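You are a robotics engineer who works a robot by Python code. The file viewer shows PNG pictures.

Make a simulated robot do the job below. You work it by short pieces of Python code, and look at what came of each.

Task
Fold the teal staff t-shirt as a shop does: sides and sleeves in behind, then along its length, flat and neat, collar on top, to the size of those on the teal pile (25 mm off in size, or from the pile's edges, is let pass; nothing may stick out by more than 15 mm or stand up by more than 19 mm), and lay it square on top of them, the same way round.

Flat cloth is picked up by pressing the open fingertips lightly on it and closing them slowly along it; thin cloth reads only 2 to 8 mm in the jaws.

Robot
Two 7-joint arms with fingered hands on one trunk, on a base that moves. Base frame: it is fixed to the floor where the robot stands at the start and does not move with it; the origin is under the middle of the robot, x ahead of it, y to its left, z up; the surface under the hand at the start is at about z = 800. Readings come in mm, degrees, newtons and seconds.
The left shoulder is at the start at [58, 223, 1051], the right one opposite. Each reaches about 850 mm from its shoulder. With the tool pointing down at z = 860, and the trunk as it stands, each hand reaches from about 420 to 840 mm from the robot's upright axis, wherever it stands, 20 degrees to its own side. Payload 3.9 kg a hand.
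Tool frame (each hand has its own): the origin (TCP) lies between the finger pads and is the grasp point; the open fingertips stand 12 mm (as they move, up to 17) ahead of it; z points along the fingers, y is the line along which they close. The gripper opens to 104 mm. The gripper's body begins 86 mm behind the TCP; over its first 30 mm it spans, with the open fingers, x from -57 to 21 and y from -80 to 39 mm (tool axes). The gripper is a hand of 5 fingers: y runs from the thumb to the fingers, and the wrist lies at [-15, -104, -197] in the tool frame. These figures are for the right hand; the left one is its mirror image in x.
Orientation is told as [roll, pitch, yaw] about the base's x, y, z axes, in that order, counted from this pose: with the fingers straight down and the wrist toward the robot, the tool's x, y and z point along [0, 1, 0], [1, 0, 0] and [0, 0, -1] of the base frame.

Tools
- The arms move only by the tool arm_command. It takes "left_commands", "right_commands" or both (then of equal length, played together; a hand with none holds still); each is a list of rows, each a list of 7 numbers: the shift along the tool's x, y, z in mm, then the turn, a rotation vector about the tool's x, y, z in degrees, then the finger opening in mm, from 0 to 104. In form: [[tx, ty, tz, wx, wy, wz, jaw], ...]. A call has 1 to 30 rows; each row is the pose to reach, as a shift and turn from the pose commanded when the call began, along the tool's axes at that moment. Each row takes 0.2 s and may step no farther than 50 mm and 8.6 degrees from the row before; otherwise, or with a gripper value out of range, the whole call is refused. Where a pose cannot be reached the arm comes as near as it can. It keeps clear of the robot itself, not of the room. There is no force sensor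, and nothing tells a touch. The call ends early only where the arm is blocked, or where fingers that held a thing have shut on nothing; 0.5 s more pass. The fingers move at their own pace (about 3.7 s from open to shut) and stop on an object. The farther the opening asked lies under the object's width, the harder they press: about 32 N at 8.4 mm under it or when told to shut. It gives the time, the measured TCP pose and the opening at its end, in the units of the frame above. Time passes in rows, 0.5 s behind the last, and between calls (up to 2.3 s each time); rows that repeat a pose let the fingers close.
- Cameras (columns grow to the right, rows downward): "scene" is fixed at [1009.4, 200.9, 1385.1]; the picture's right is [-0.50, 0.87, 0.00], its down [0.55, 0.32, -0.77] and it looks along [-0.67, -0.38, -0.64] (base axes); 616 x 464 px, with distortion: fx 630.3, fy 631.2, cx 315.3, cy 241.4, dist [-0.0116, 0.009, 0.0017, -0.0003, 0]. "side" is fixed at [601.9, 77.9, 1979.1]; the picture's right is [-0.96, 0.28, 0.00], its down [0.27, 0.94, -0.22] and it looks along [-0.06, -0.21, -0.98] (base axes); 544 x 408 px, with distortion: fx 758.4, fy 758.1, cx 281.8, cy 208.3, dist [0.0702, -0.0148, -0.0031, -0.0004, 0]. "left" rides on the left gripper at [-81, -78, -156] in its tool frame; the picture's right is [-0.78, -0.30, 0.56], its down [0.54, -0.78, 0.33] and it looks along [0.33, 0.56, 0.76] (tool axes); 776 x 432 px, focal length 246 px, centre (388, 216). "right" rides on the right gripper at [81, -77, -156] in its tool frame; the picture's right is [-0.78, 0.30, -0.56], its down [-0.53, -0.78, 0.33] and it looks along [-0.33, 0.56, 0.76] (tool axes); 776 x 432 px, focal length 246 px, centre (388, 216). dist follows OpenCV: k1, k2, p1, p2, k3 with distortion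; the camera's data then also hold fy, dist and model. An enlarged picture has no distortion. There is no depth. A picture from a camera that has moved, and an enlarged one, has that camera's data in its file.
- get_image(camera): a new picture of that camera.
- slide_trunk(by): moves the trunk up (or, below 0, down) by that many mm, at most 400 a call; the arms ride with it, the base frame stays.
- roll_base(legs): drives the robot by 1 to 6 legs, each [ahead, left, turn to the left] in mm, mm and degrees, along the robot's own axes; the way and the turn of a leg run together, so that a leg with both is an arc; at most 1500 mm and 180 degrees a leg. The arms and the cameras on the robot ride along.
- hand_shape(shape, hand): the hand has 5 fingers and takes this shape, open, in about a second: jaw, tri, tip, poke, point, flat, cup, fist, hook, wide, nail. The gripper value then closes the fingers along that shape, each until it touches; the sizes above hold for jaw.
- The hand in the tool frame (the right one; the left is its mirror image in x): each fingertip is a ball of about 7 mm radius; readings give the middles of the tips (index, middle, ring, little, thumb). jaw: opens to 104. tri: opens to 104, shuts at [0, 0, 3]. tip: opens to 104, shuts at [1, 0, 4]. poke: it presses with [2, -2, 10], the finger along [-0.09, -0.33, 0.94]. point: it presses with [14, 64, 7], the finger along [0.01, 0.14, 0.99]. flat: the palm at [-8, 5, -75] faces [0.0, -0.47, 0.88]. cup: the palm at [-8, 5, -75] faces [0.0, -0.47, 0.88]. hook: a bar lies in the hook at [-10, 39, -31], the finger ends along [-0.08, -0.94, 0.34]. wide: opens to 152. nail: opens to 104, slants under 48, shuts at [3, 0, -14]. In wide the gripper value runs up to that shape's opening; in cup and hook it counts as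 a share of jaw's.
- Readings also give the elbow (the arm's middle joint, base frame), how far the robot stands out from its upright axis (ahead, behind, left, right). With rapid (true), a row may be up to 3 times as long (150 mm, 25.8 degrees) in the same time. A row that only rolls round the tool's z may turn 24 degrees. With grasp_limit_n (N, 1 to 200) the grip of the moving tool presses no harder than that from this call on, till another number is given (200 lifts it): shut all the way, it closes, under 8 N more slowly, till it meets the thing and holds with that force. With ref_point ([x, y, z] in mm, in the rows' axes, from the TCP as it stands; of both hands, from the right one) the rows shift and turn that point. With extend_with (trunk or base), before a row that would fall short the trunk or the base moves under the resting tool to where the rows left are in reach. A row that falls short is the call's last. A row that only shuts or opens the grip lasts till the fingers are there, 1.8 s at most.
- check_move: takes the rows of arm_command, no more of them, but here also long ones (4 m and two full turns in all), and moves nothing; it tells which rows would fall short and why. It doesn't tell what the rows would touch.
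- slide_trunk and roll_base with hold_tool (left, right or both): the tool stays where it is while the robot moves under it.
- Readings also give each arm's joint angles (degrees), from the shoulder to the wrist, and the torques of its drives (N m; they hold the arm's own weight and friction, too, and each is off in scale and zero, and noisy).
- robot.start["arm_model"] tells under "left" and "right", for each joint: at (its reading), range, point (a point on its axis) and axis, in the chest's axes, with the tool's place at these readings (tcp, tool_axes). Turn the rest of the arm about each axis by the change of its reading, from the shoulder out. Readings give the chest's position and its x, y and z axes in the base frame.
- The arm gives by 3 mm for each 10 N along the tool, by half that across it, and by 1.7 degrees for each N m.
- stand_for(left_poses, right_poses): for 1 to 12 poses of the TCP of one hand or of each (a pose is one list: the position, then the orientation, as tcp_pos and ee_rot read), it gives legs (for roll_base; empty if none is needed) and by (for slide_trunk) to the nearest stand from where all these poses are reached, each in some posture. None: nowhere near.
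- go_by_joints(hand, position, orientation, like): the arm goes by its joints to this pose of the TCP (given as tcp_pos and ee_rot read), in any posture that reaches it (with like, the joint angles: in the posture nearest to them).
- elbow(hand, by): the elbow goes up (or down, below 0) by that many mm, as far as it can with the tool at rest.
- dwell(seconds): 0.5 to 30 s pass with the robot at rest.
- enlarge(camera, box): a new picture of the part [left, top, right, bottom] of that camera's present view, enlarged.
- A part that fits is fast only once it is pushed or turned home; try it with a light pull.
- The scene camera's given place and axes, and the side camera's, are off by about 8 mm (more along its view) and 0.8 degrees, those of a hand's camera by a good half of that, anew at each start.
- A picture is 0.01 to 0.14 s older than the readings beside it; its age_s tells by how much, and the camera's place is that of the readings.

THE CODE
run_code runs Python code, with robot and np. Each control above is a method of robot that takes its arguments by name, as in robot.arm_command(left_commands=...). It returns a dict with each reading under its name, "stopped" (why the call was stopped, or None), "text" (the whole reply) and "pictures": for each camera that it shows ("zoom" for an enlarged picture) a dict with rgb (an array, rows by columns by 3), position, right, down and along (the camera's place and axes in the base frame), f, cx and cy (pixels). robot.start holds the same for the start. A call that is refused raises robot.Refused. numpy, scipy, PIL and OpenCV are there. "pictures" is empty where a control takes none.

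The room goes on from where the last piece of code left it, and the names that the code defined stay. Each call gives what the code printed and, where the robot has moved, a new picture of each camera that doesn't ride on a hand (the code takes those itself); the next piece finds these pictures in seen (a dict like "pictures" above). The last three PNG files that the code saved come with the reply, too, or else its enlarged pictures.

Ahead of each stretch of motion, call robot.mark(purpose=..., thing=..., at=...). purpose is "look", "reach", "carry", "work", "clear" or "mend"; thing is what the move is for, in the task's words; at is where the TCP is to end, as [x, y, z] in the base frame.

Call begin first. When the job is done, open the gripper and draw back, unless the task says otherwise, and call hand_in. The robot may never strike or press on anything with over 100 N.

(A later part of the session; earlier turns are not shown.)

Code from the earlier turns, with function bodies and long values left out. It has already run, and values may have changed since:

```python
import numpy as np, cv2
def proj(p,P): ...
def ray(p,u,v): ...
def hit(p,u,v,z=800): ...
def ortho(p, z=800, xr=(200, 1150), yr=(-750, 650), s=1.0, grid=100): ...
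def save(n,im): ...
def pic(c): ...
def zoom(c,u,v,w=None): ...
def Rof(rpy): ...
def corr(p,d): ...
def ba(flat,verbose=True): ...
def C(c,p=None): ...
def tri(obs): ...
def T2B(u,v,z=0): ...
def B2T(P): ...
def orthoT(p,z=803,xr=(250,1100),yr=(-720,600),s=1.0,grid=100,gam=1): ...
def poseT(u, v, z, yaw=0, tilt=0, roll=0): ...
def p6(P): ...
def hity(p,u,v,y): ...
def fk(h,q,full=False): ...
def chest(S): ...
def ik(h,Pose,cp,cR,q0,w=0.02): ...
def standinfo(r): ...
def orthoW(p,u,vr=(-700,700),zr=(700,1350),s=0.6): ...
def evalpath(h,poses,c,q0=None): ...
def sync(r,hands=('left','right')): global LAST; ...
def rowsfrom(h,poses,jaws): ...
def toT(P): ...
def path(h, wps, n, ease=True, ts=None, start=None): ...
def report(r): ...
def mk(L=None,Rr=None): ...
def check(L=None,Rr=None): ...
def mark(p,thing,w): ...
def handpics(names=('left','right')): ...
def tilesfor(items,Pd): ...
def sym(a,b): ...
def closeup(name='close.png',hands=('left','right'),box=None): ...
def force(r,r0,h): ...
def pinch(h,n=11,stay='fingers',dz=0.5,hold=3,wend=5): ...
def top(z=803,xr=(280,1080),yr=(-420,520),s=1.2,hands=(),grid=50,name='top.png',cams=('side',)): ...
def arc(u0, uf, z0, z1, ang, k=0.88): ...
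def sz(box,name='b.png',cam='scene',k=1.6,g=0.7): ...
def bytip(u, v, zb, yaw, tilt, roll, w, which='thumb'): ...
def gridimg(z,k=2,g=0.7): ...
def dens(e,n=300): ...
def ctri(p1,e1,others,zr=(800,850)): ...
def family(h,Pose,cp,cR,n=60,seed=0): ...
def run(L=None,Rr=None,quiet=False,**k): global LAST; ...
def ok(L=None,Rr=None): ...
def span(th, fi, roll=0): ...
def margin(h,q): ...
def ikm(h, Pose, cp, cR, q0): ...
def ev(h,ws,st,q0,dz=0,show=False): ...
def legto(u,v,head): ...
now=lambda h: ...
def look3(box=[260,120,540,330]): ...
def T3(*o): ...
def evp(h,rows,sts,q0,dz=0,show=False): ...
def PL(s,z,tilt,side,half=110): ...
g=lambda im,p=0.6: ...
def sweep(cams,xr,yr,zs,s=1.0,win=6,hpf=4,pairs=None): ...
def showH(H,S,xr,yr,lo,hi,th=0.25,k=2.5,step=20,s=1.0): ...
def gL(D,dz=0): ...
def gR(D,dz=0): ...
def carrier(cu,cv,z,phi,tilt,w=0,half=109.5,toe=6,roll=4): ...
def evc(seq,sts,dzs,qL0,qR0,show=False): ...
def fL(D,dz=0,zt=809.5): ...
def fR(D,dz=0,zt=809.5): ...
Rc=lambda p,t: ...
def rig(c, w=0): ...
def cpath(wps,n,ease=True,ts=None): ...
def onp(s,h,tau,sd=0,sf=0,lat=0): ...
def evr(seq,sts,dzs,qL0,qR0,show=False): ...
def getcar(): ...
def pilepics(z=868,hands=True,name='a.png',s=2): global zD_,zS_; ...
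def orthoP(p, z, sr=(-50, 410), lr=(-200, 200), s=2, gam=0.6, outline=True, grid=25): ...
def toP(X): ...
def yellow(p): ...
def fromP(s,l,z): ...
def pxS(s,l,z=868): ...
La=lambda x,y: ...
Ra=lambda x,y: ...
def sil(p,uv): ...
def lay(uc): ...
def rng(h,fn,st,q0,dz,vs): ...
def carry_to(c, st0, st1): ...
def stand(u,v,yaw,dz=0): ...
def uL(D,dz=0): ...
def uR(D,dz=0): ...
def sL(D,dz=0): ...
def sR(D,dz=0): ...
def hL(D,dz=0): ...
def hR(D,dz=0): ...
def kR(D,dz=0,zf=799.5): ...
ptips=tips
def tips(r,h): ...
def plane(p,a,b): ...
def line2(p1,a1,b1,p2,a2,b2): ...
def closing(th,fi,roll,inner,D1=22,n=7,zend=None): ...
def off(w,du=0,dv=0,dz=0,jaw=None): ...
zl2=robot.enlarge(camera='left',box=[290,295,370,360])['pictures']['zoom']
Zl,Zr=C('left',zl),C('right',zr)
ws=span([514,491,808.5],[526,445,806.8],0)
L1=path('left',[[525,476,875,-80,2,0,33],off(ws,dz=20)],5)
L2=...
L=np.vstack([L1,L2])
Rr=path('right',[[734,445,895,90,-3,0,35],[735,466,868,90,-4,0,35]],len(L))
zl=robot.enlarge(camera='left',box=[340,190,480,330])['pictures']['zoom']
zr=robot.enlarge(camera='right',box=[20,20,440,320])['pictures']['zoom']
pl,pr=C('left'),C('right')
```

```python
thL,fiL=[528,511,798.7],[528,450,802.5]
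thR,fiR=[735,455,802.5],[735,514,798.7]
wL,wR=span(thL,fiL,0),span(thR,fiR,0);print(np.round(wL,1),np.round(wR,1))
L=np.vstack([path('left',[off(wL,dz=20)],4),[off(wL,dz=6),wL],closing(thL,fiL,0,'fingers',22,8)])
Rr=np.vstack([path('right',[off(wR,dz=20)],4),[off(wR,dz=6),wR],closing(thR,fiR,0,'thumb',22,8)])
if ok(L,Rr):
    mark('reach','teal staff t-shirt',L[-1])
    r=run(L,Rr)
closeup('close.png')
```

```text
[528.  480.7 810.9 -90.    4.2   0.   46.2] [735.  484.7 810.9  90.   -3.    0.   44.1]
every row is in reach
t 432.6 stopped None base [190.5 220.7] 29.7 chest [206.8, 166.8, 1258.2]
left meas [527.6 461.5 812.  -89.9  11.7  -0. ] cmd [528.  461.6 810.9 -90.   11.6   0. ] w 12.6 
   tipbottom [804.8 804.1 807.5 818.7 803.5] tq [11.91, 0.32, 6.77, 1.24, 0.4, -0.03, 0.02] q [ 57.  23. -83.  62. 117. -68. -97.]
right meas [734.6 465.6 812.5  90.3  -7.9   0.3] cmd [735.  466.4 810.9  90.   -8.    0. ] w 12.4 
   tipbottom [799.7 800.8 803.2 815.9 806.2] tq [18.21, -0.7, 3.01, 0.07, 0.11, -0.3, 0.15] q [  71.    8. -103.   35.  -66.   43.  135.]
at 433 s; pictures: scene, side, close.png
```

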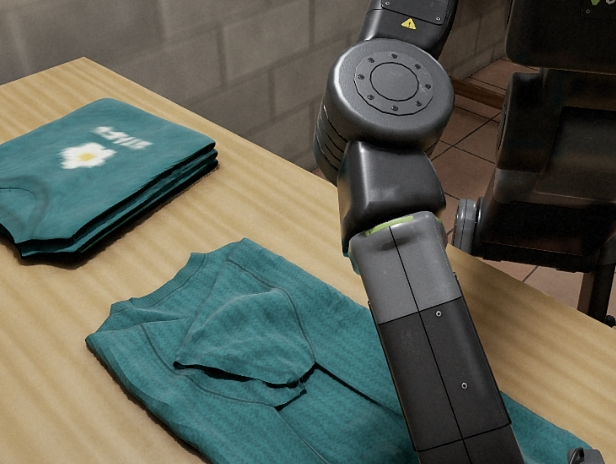

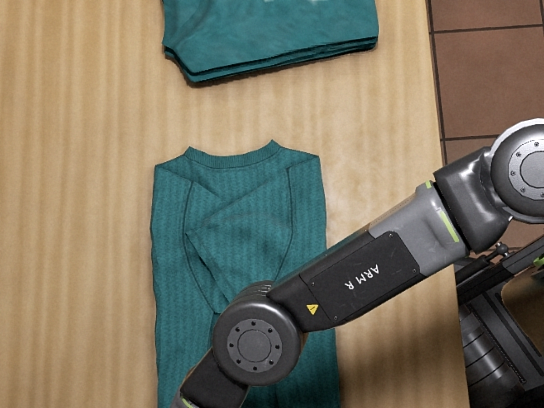

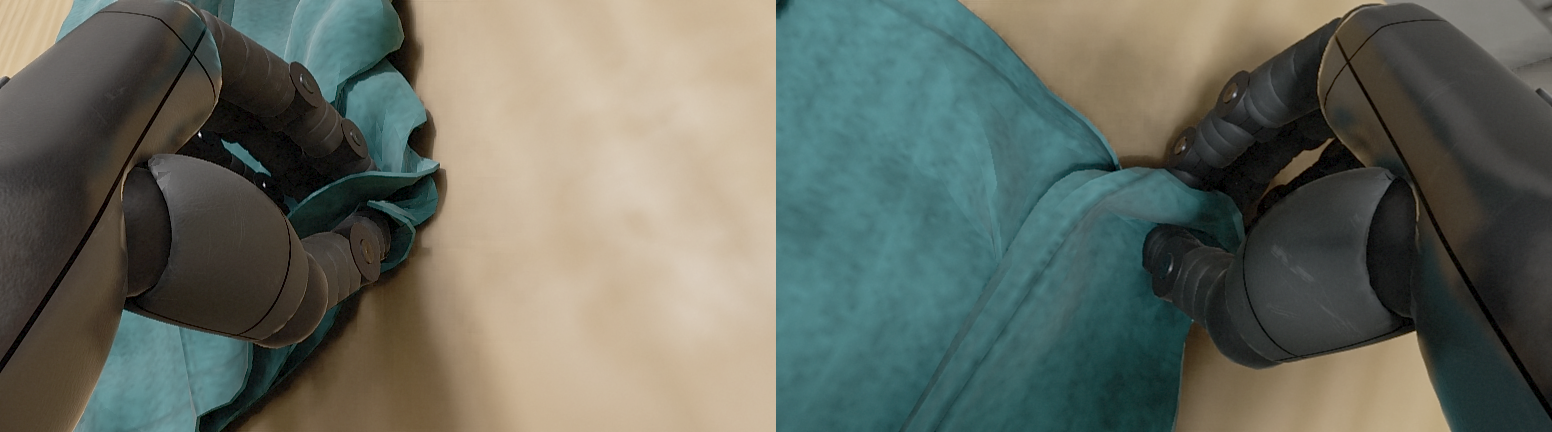

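```python
L=path('left',[[528,458,830,-90,8,0,0],[527,448,880,-90,2,0,0]],5)
Rr=path('right',[[735,463,830,90,-6,0,0],[737,453,880,90,-2,0,0]],5)
if ok(L,Rr):
    mark('work','teal staff t-shirt',[528,-86,830])
    r=run(L,Rr)
zl=robot.enlarge(camera='left',box=[290,130,500,340])['pictures']['zoom']
save('a.png',cv2.resize(g(zl['rgb'],0.6),None,fx=1.8,fy=1.8,interpolation=cv2.INTER_CUBIC))
hp=handpics(('right',))
```

```text
every row is in reach
t 434.2 stopped None base [190.5 220.7] 29.7 chest [207.4, 166.5, 1257.6]
left meas [526.5 448.3 879.9 -89.9   1.9   0.1] cmd [527. 448. 880. -90.   2.   0.] w 12.1 
   tipbottom [870.6 869.9 872.5 885.2 873.1] tq [12.91, -0.08, 9.82, 1.13, 0.63, 0.02, 0.02] q [ 67.  27. -88.  81. 109. -65. -76.]
right meas [736.3 451.5 880.4  90.3  -2.1   0. ] cmd [737. 453. 880.  90.  -2.   0.] w 9.2 
   tipbottom [868.8 870.  872.8 885.2 872.3] tq [19.23, -0.85, 5.76, 0.31, 0.36, -0.63, 0.2] q [  79.   20. -104.   57.  -68.   38.  144.]
at 435 s; pictures: scene, side, a.png, right.png
```

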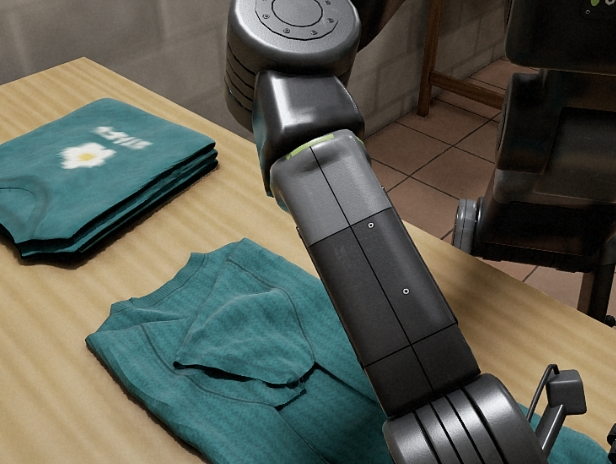

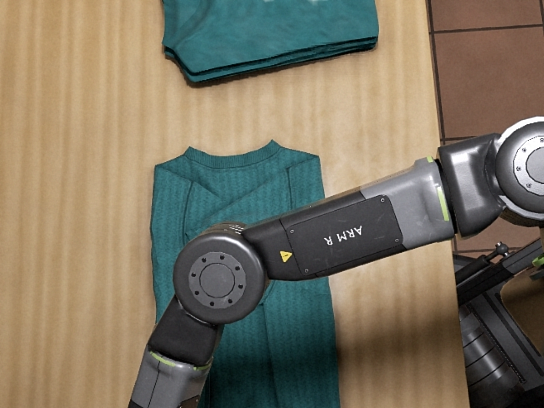

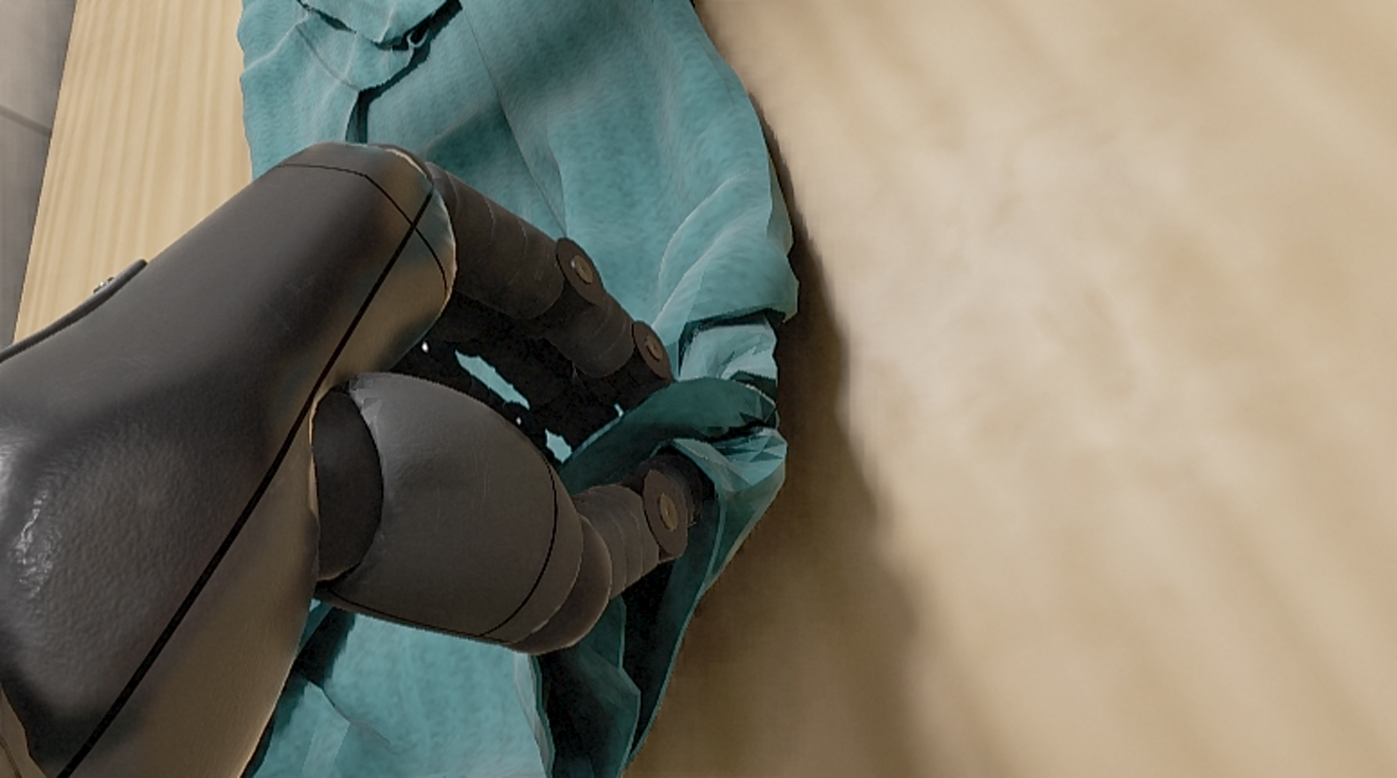

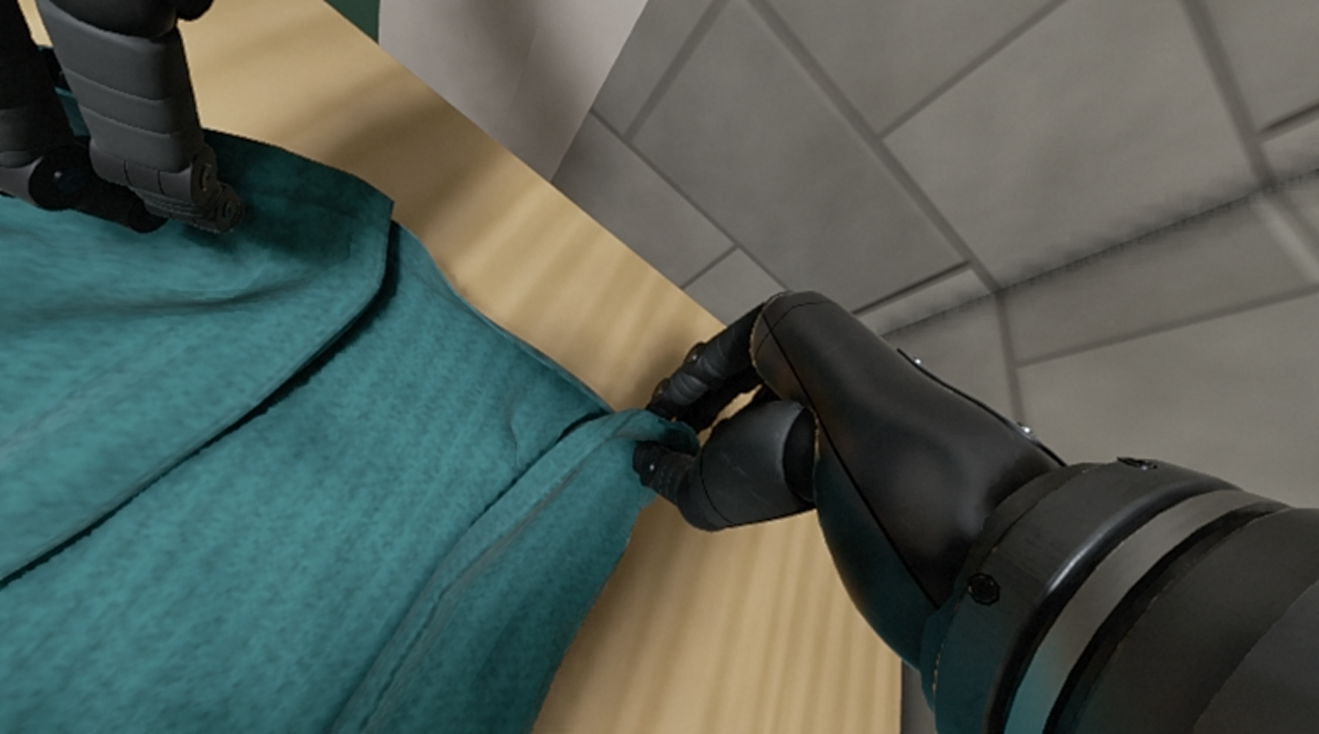

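```python
L=path('left',[[525,425,935,-90,-2,0,0],[524,375,980,-90,-6,0,0]],8)
Rr=path('right',[[738,428,935,90,2,0,0],[739,377,980,90,6,0,0]],8)
if ok(L,Rr): r=run(L,Rr)
zl=robot.enlarge(camera='left',box=[250,130,520,400])['pictures']['zoom']
save('a.png',cv2.resize(g(zl['rgb'],0.6),None,fx=1.8,fy=1.8,interpolation=cv2.INTER_CUBIC))
hp=handpics(('right',))
```

```text
every row is in reach
t 437.4 stopped None base [190.5 220.7] 29.7 chest [207.4, 166.0, 1257.3]
left meas [524.1 374.6 979.8 -89.8  -5.9   0.1] cmd [524. 375. 980. -90.  -6.   0.] w 12.1 
   tipbottom [968.9 968.4 971.3 983.7 973.2] tq [12.76, 0.32, 10.84, 0.37, 0.43, 0.49, 0.05] q [ 81.  20. -90.  95. 104. -66. -50.]
right meas [739.1 376.  980.8  90.1   5.9   0.2] cmd [739. 377. 980.  90.   6.  -0.] w 5.9 
   tipbottom [969.9 970.4 973.  986.9 971.4] tq [17.6, -0.78, 6.81, 0.49, 0.26, -0.77, 0.27] q [  87.   42. -101.   82.  -67.   38.  146.]
at 438 s; pictures: scene, side, a.png, right.png
```

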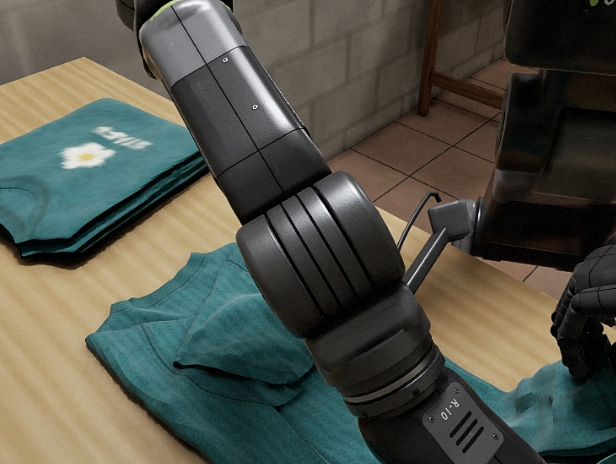

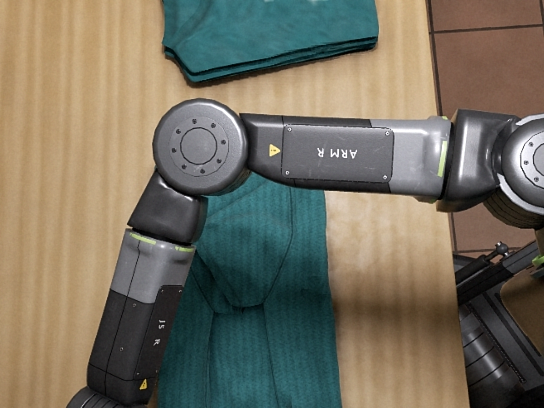

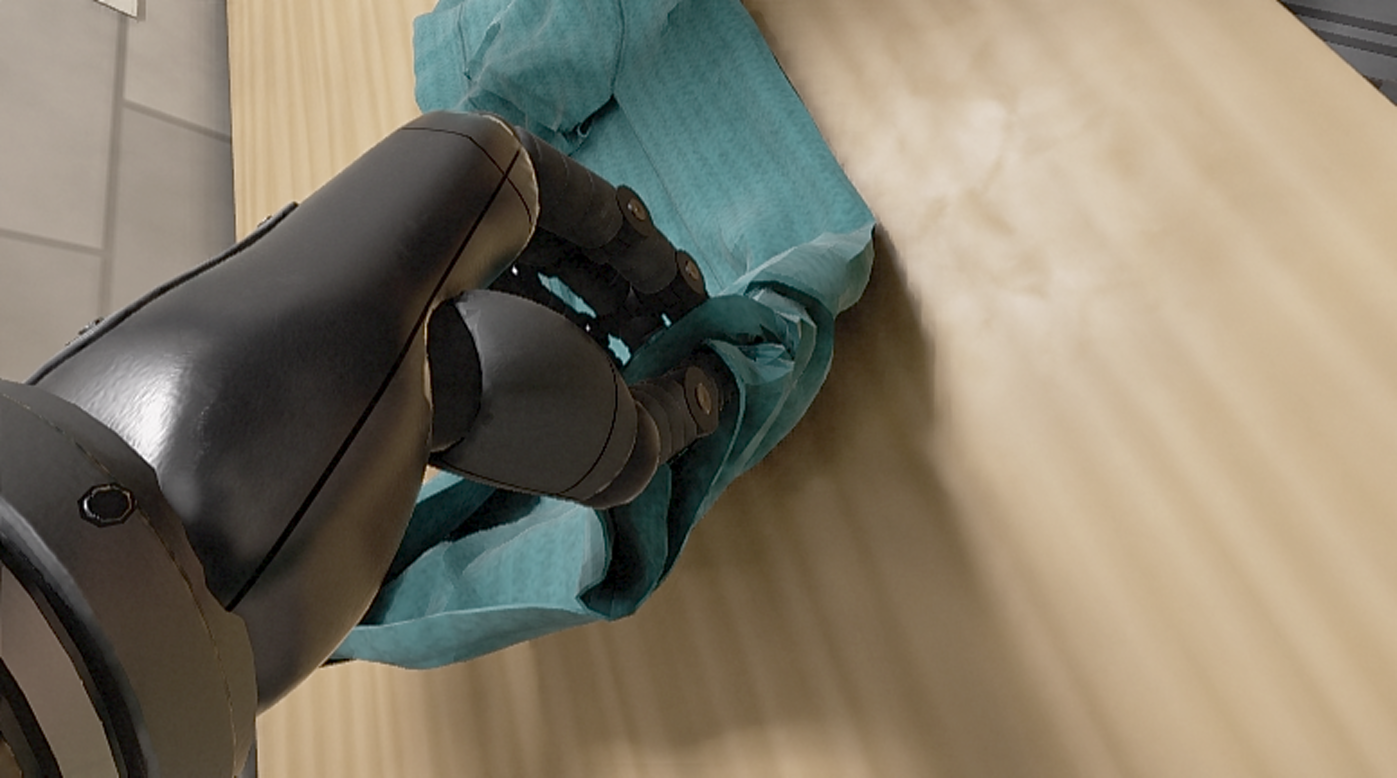

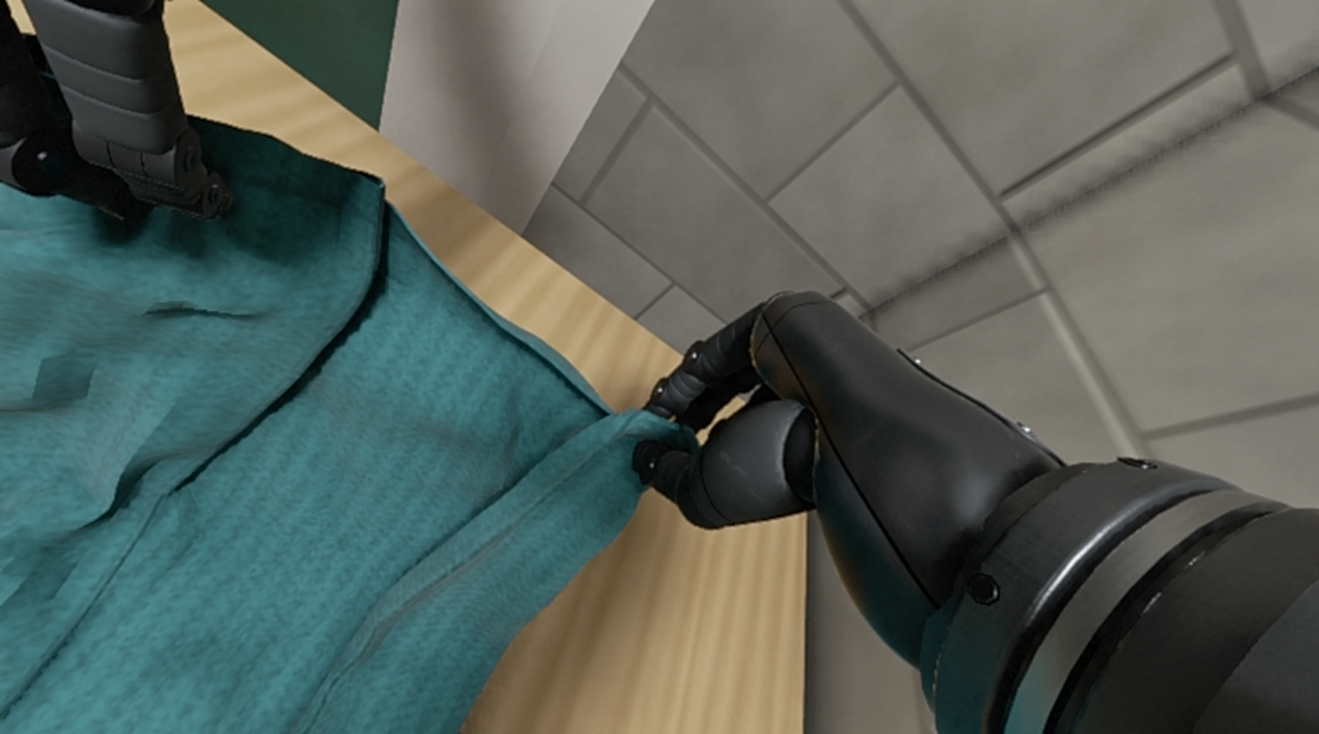

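```python
zr=robot.enlarge(camera='right',box=[280,160,440,310])['pictures']['zoom']
save('a.png',cv2.resize(g(zr['rgb'],0.55),None,fx=1.6,fy=1.6,interpolation=cv2.INTER_CUBIC))
hp=handpics(('left',))
print(legto(190.5,-140,29.7))
```

```text
[-178.74553775087975, -313.29423356217666, 0.0]
at 438 s; pictures: a.png, left.png
```

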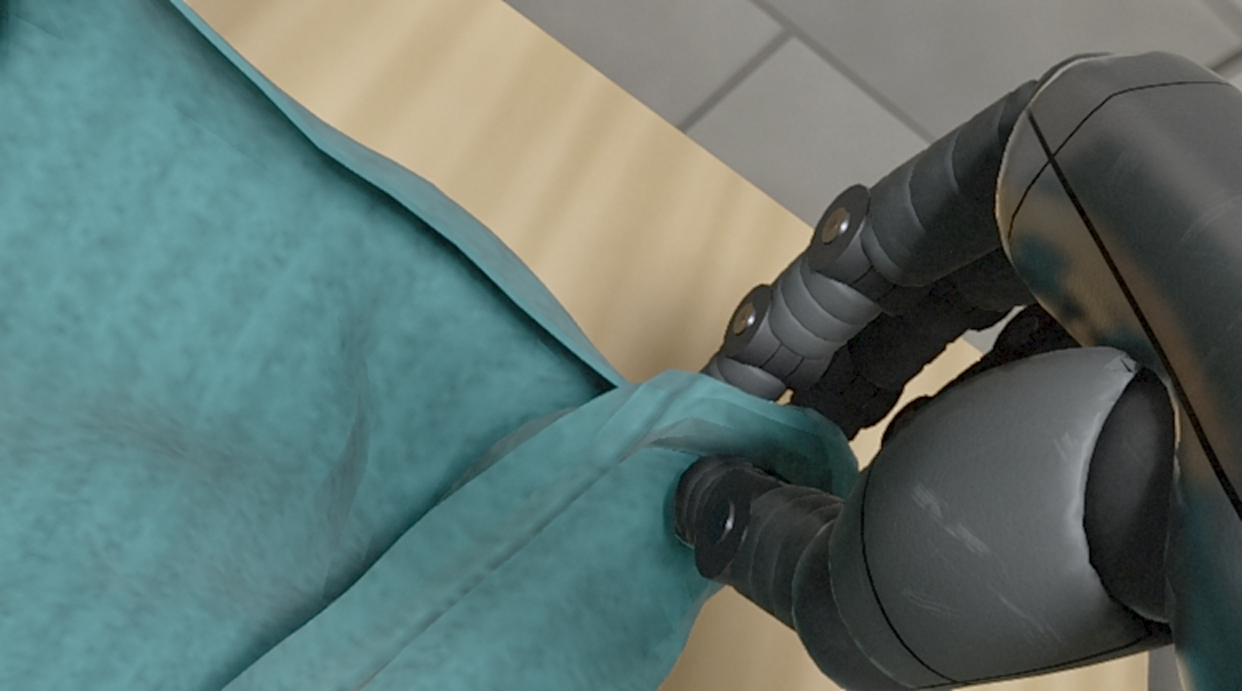

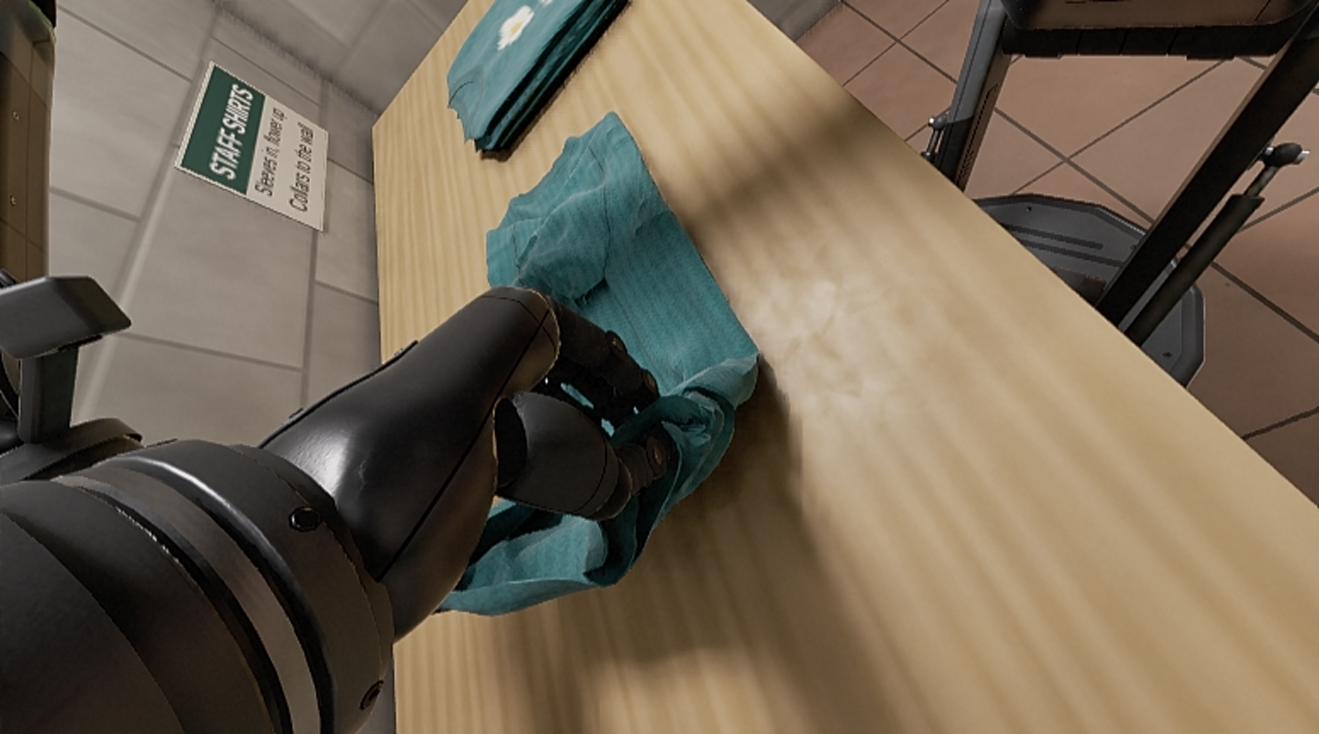

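```python
r=robot.roll_base(legs=[legto(190.5,-140,29.7)]);sync(r);report(r)
hp=handpics()
top(815,(420,820),(-200,280),2)
```

```text
t 441.0 stopped None base [ 193.9 -145.3] 30.0 chest [131.5, -190.1, 1257.3]
left meas [529.   10.7 980.  -89.8  -5.9   0. ] cmd [529.   10.7 980.  -89.8  -5.9   0. ] w 12.1 
   tipbottom [969.3 968.5 971.4 983.8 973.4] tq [13.14, -0.76, 10.6, 0.18, 0.44, 0.42, 0.05] q [ 81.  20. -90.  95. 104. -66. -50.]
right meas [743.8  11.9 980.4  90.1   5.9   0.2] cmd [743.8  11.9 980.4  90.1   5.9   0.2] w 5.2 
   tipbottom [969.5 970.3 972.8 985.5 971. ] tq [17.14, -0.48, 7.0, 0.38, 0.34, -0.77, 0.19] q [  87.   42. -101.   82.  -67.   38.  146.]
at 441 s; pictures: scene, side, left.png, right.png, top.png
```

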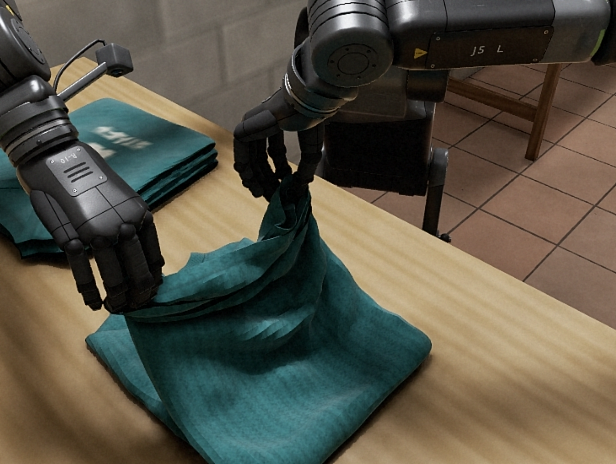

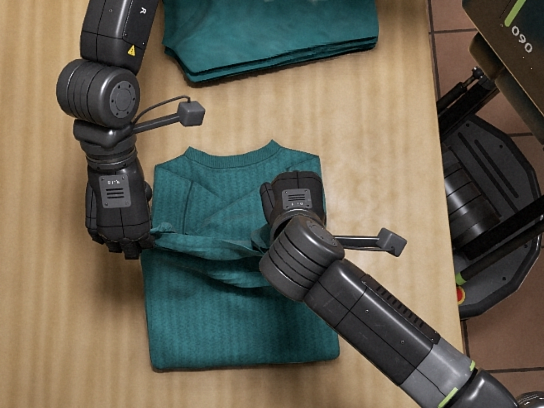

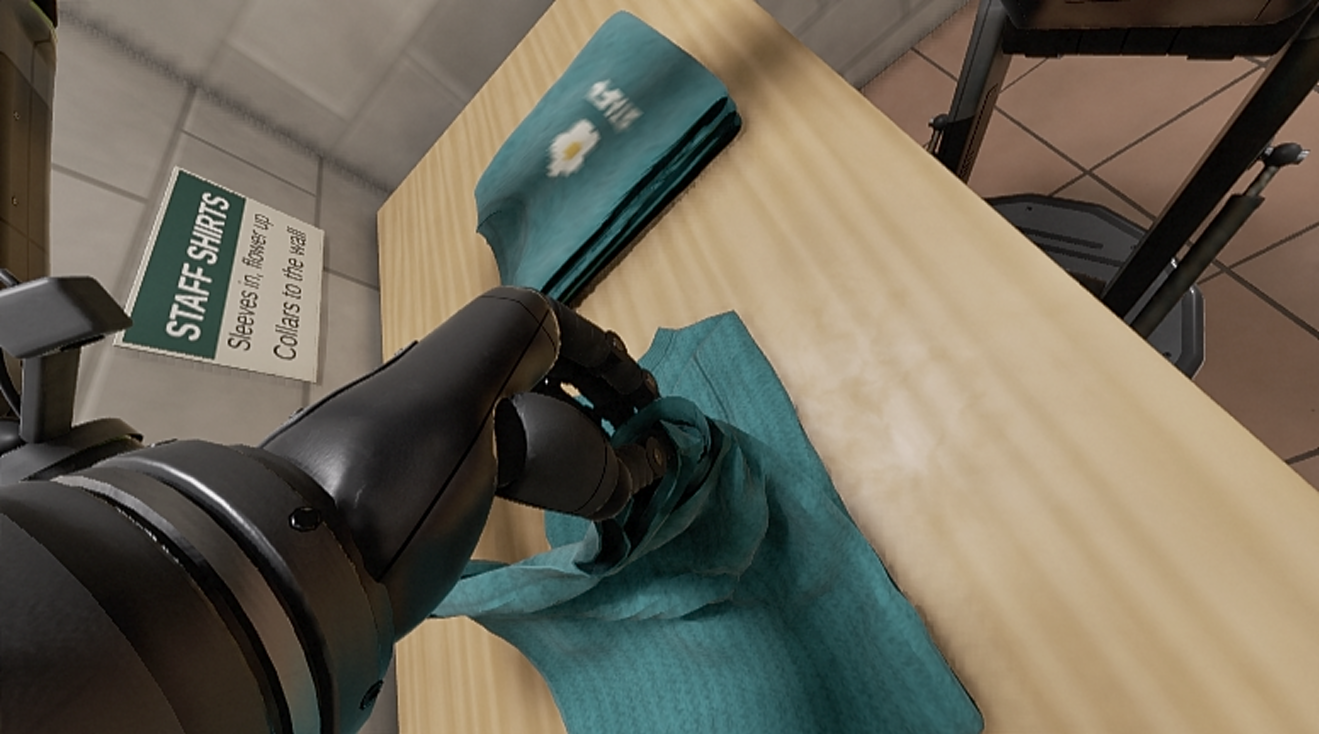

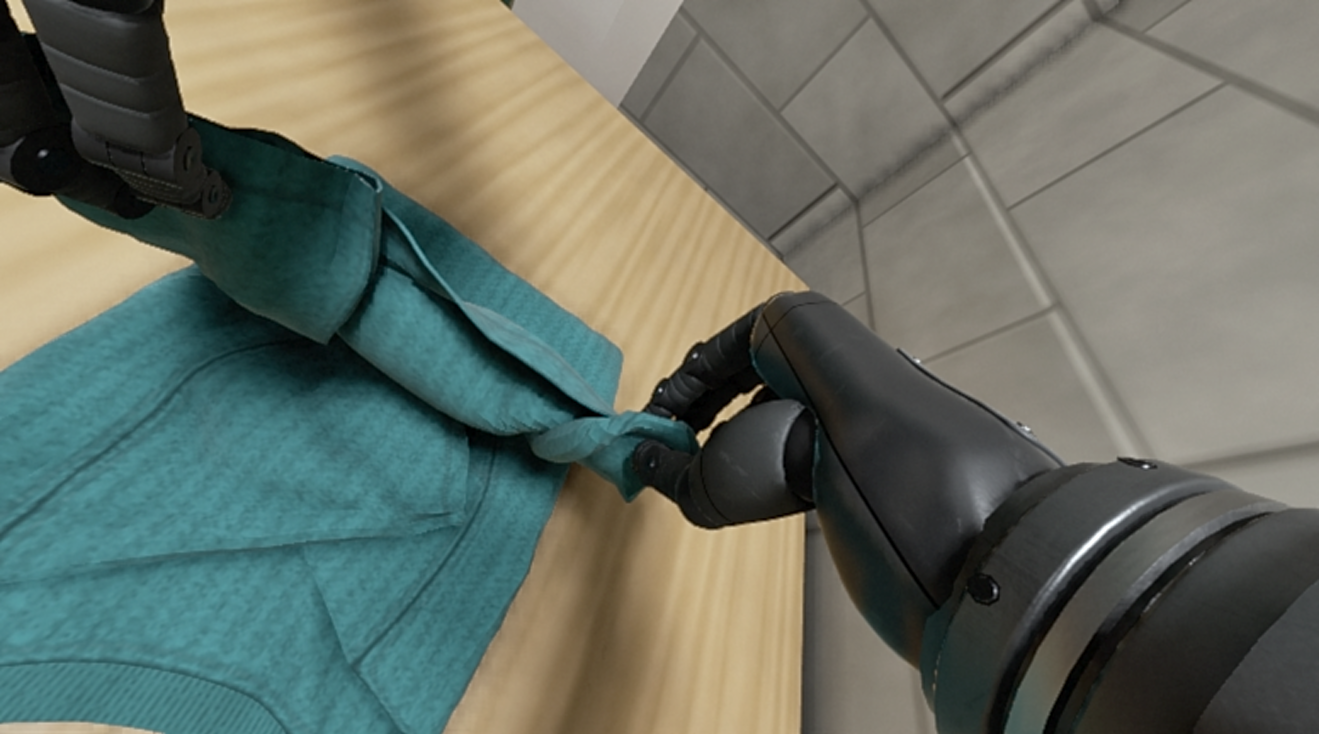

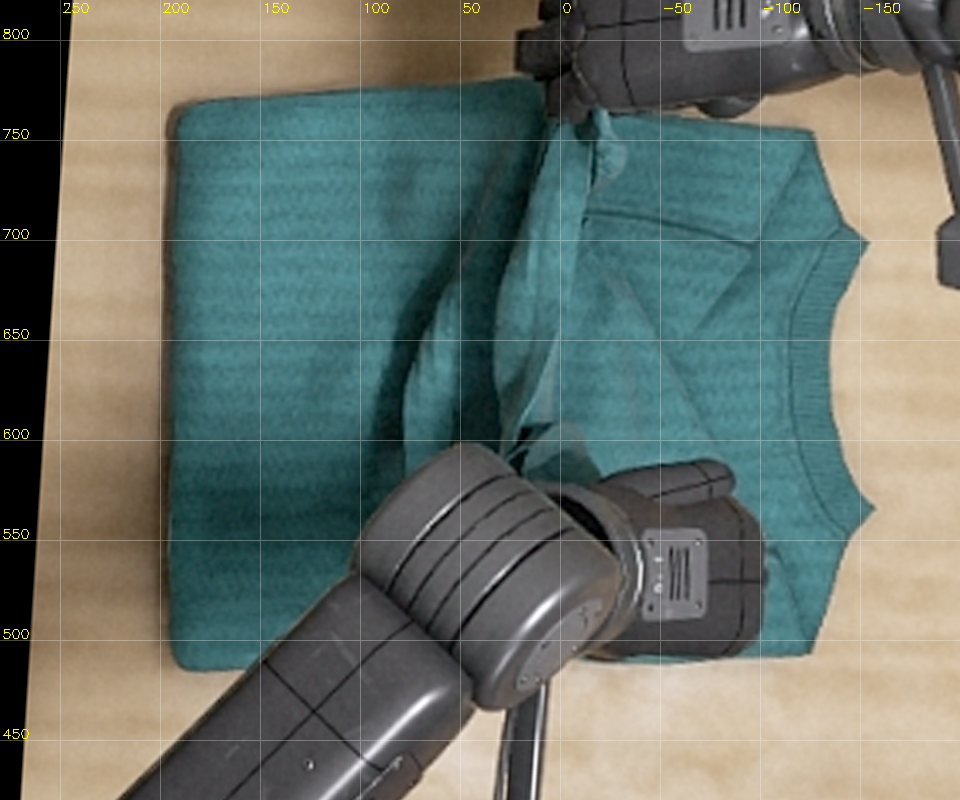

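```python
L=path('left',[[526,-38,932,-90,-12,0,0],[523,-70,875,-90,-17,0,0],[522,-81,842,-90,-20,0,0]],10)
Rr=path('right',[[741,-38,932,90,12,0,0],[738,-72,875,90,17,0,0],[737,-84,842,90,20,0,0]],10)
if ok(L,Rr): r=run(L,Rr)
hp=handpics(('left',))
sz([40,180,460,464],'a.png','scene',2)
top(820,(420,820),(-200,280),2)
```

```text
every row is in reach
t 444.5 stopped None base [ 193.9 -145.3] 30.0 chest [131.1, -191.5, 1257.2]
left meas [522.1 -81.3 842.4 -90.1 -20.    0.1] cmd [522. -81. 842. -90. -20.   0.] w 11.9 
   tipbottom [829.1 828.7 831.8 843.5 837. ] tq [11.97, -2.1, 9.55, 1.06, 0.24, 0.39, 0.02] q [  73.   -1. -106.   84.   83.  -59.  -34.]
right meas [736.3 -84.1 841.8  90.1  20.1   0. ] cmd [737. -84. 842.  90.  20.   0.] w 5.0 
   tipbottom [834.2 834.4 835.6 847.9 831.5] tq [13.79, 5.01, 5.97, 2.93, 0.45, -0.27, 0.27] q [ 50.  53. -78.  77. -43.  31.  97.]
at 446 s; pictures: scene, side, left.png, a.png, top.png
```

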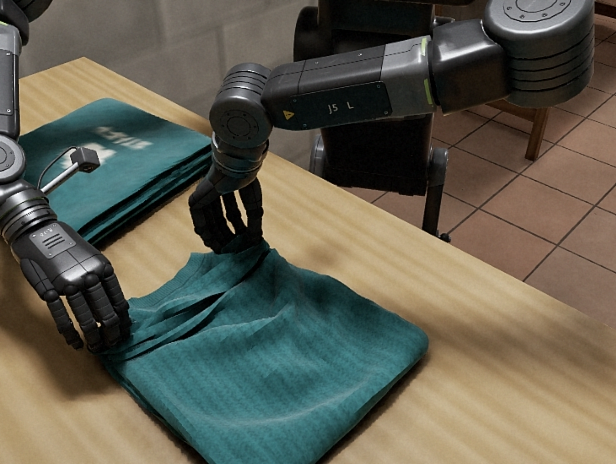

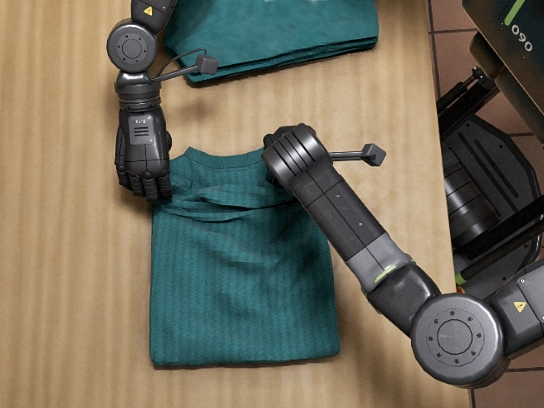

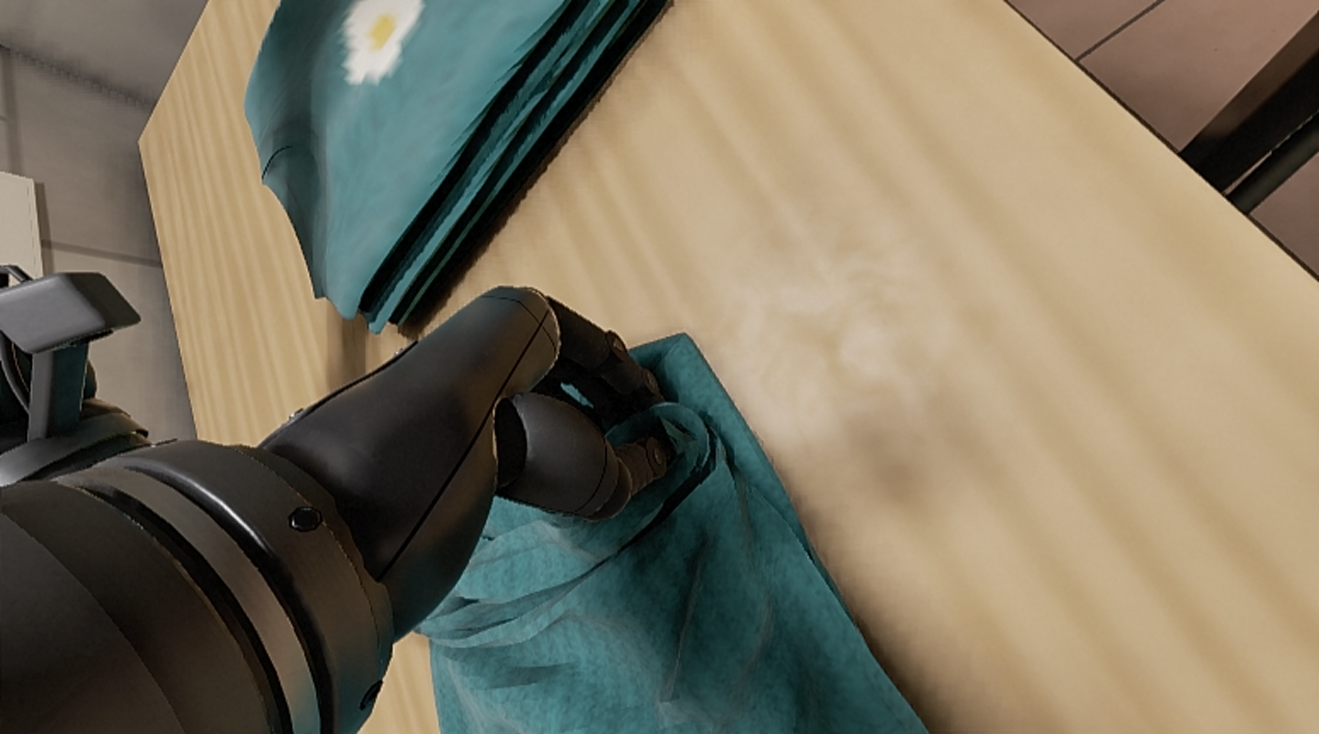

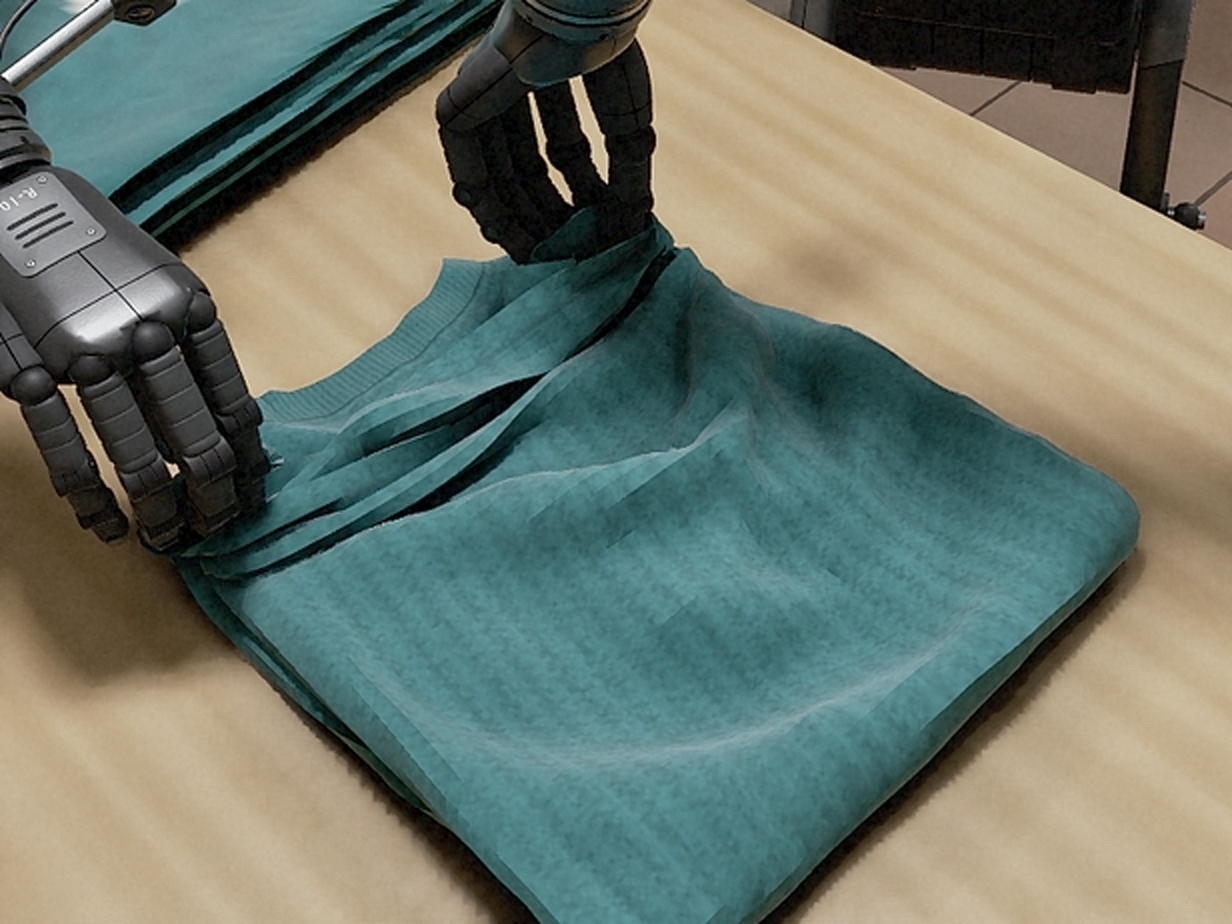

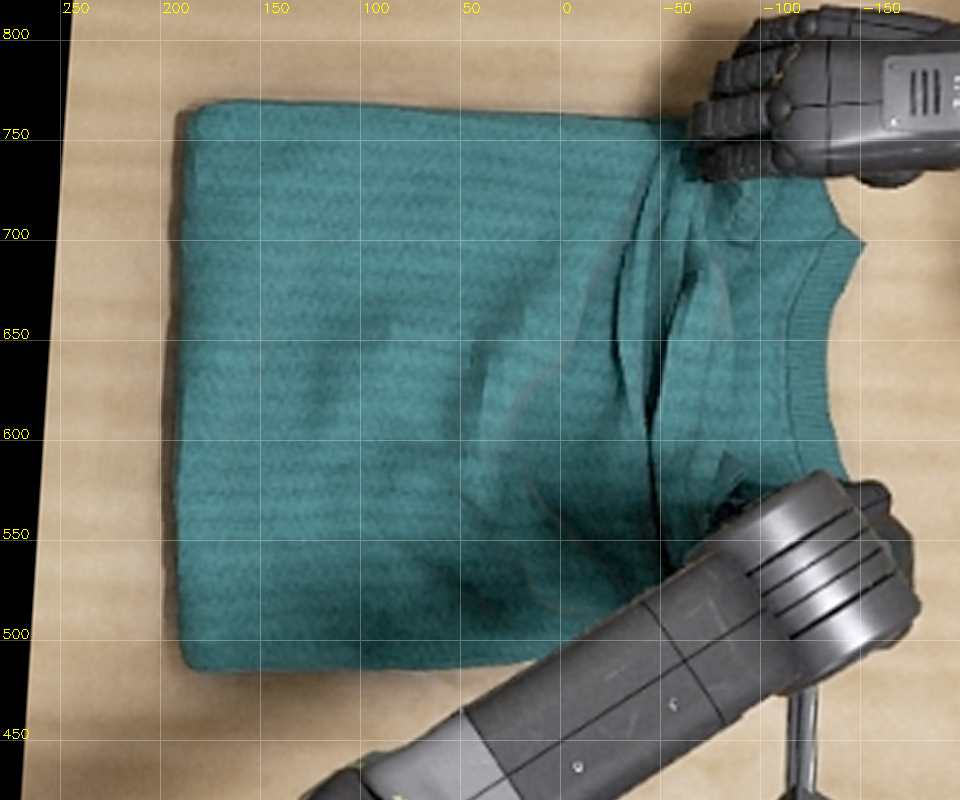

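```python
L=np.array([[521,-86,835,-90,-20,0,0],[521,-89,829,-90,-20,0,0],[521,-93,827,-90,-18,0,18],[521,-100,827,-90,-14,0,28],[521,-109,827,-90,-10,0,36],[521,-122,828,-90,-8,0,38],[521,-136,830,-90,-6,0,38],[521,-148,838,-90,-4,0,38],[520,-150,862,-90,-2,0,38],[516,-130,895,-90,0,0,36],[510,-100,925,-90,2,0,34]],float)
Rr=np.array([[737,-88,835,90,20,0,0],[737,-91,829,90,20,0,0],[737,-95,827,90,18,0,16],[737,-102,827,90,14,0,28],[737,-111,828,90,10,0,36],[737,-124,829,90,8,0,38],[737,-138,831,90,6,0,38],[737,-150,839,90,4,0,38],[737,-156,862,90,2,0,38],[738,-158,895,90,0,0,36],[740,-158,925,90,0,0,34]],float)
print(ptips('left',L[5]),ptips('right',Rr[5]))
if ok(L,Rr):
    mark('clear','teal staff t-shirt',L[-1])
    r=run(L,Rr)
hp=handpics(('right',))
zs1=sz([60,200,400,440],'a.png','scene',2.2)
top(820,(420,820),(-200,280),2)
```

```text
[[ 515.  -147.2  813.8]
 [ 532.  -147.2  813.4]
 [ 548.4 -148.7  817.2]
 [ 563.4 -150.9  831.6]
 [ 521.   -94.9  822.1]] [[ 731.   -97.7  822. ]
 [ 748.   -97.7  821.7]
 [ 764.4  -97.3  825.8]
 [ 779.4  -99.1  840.2]
 [ 737.  -150.4  815.6]]
every row is in reach
t 451.6 stopped None base [ 193.9 -145.3] 30.0 chest [131.0, -191.5, 1258.0]
left meas [509.1 -99.6 924.6 -90.2   1.8   0.2] cmd [ 510. -100.  925.  -90.    2.    0.] w 34.7 
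   tipbottom [914.8 914.5 919.  931.1 913.8] tq [12.65, -1.3, 10.6, 2.16, 0.43, 0.55, 0.08] q [ 69.  12. -90.  96.  94. -57. -44.]
right meas [ 739.2 -156.   925.8   89.9    0.2   -0.2] cmd [ 740. -158.  925.   90.   -0.    0.] w 34.4 
   tipbottom [914.9 915.  918.9 932.8 915.8] tq [14.17, 0.95, 6.66, 1.19, 0.3, -0.59, 0.24] q [ 78.  64. -98.  93. -70.  41. 135.]
at 452 s; pictures: scene, side, right.png, a.png, top.png
```

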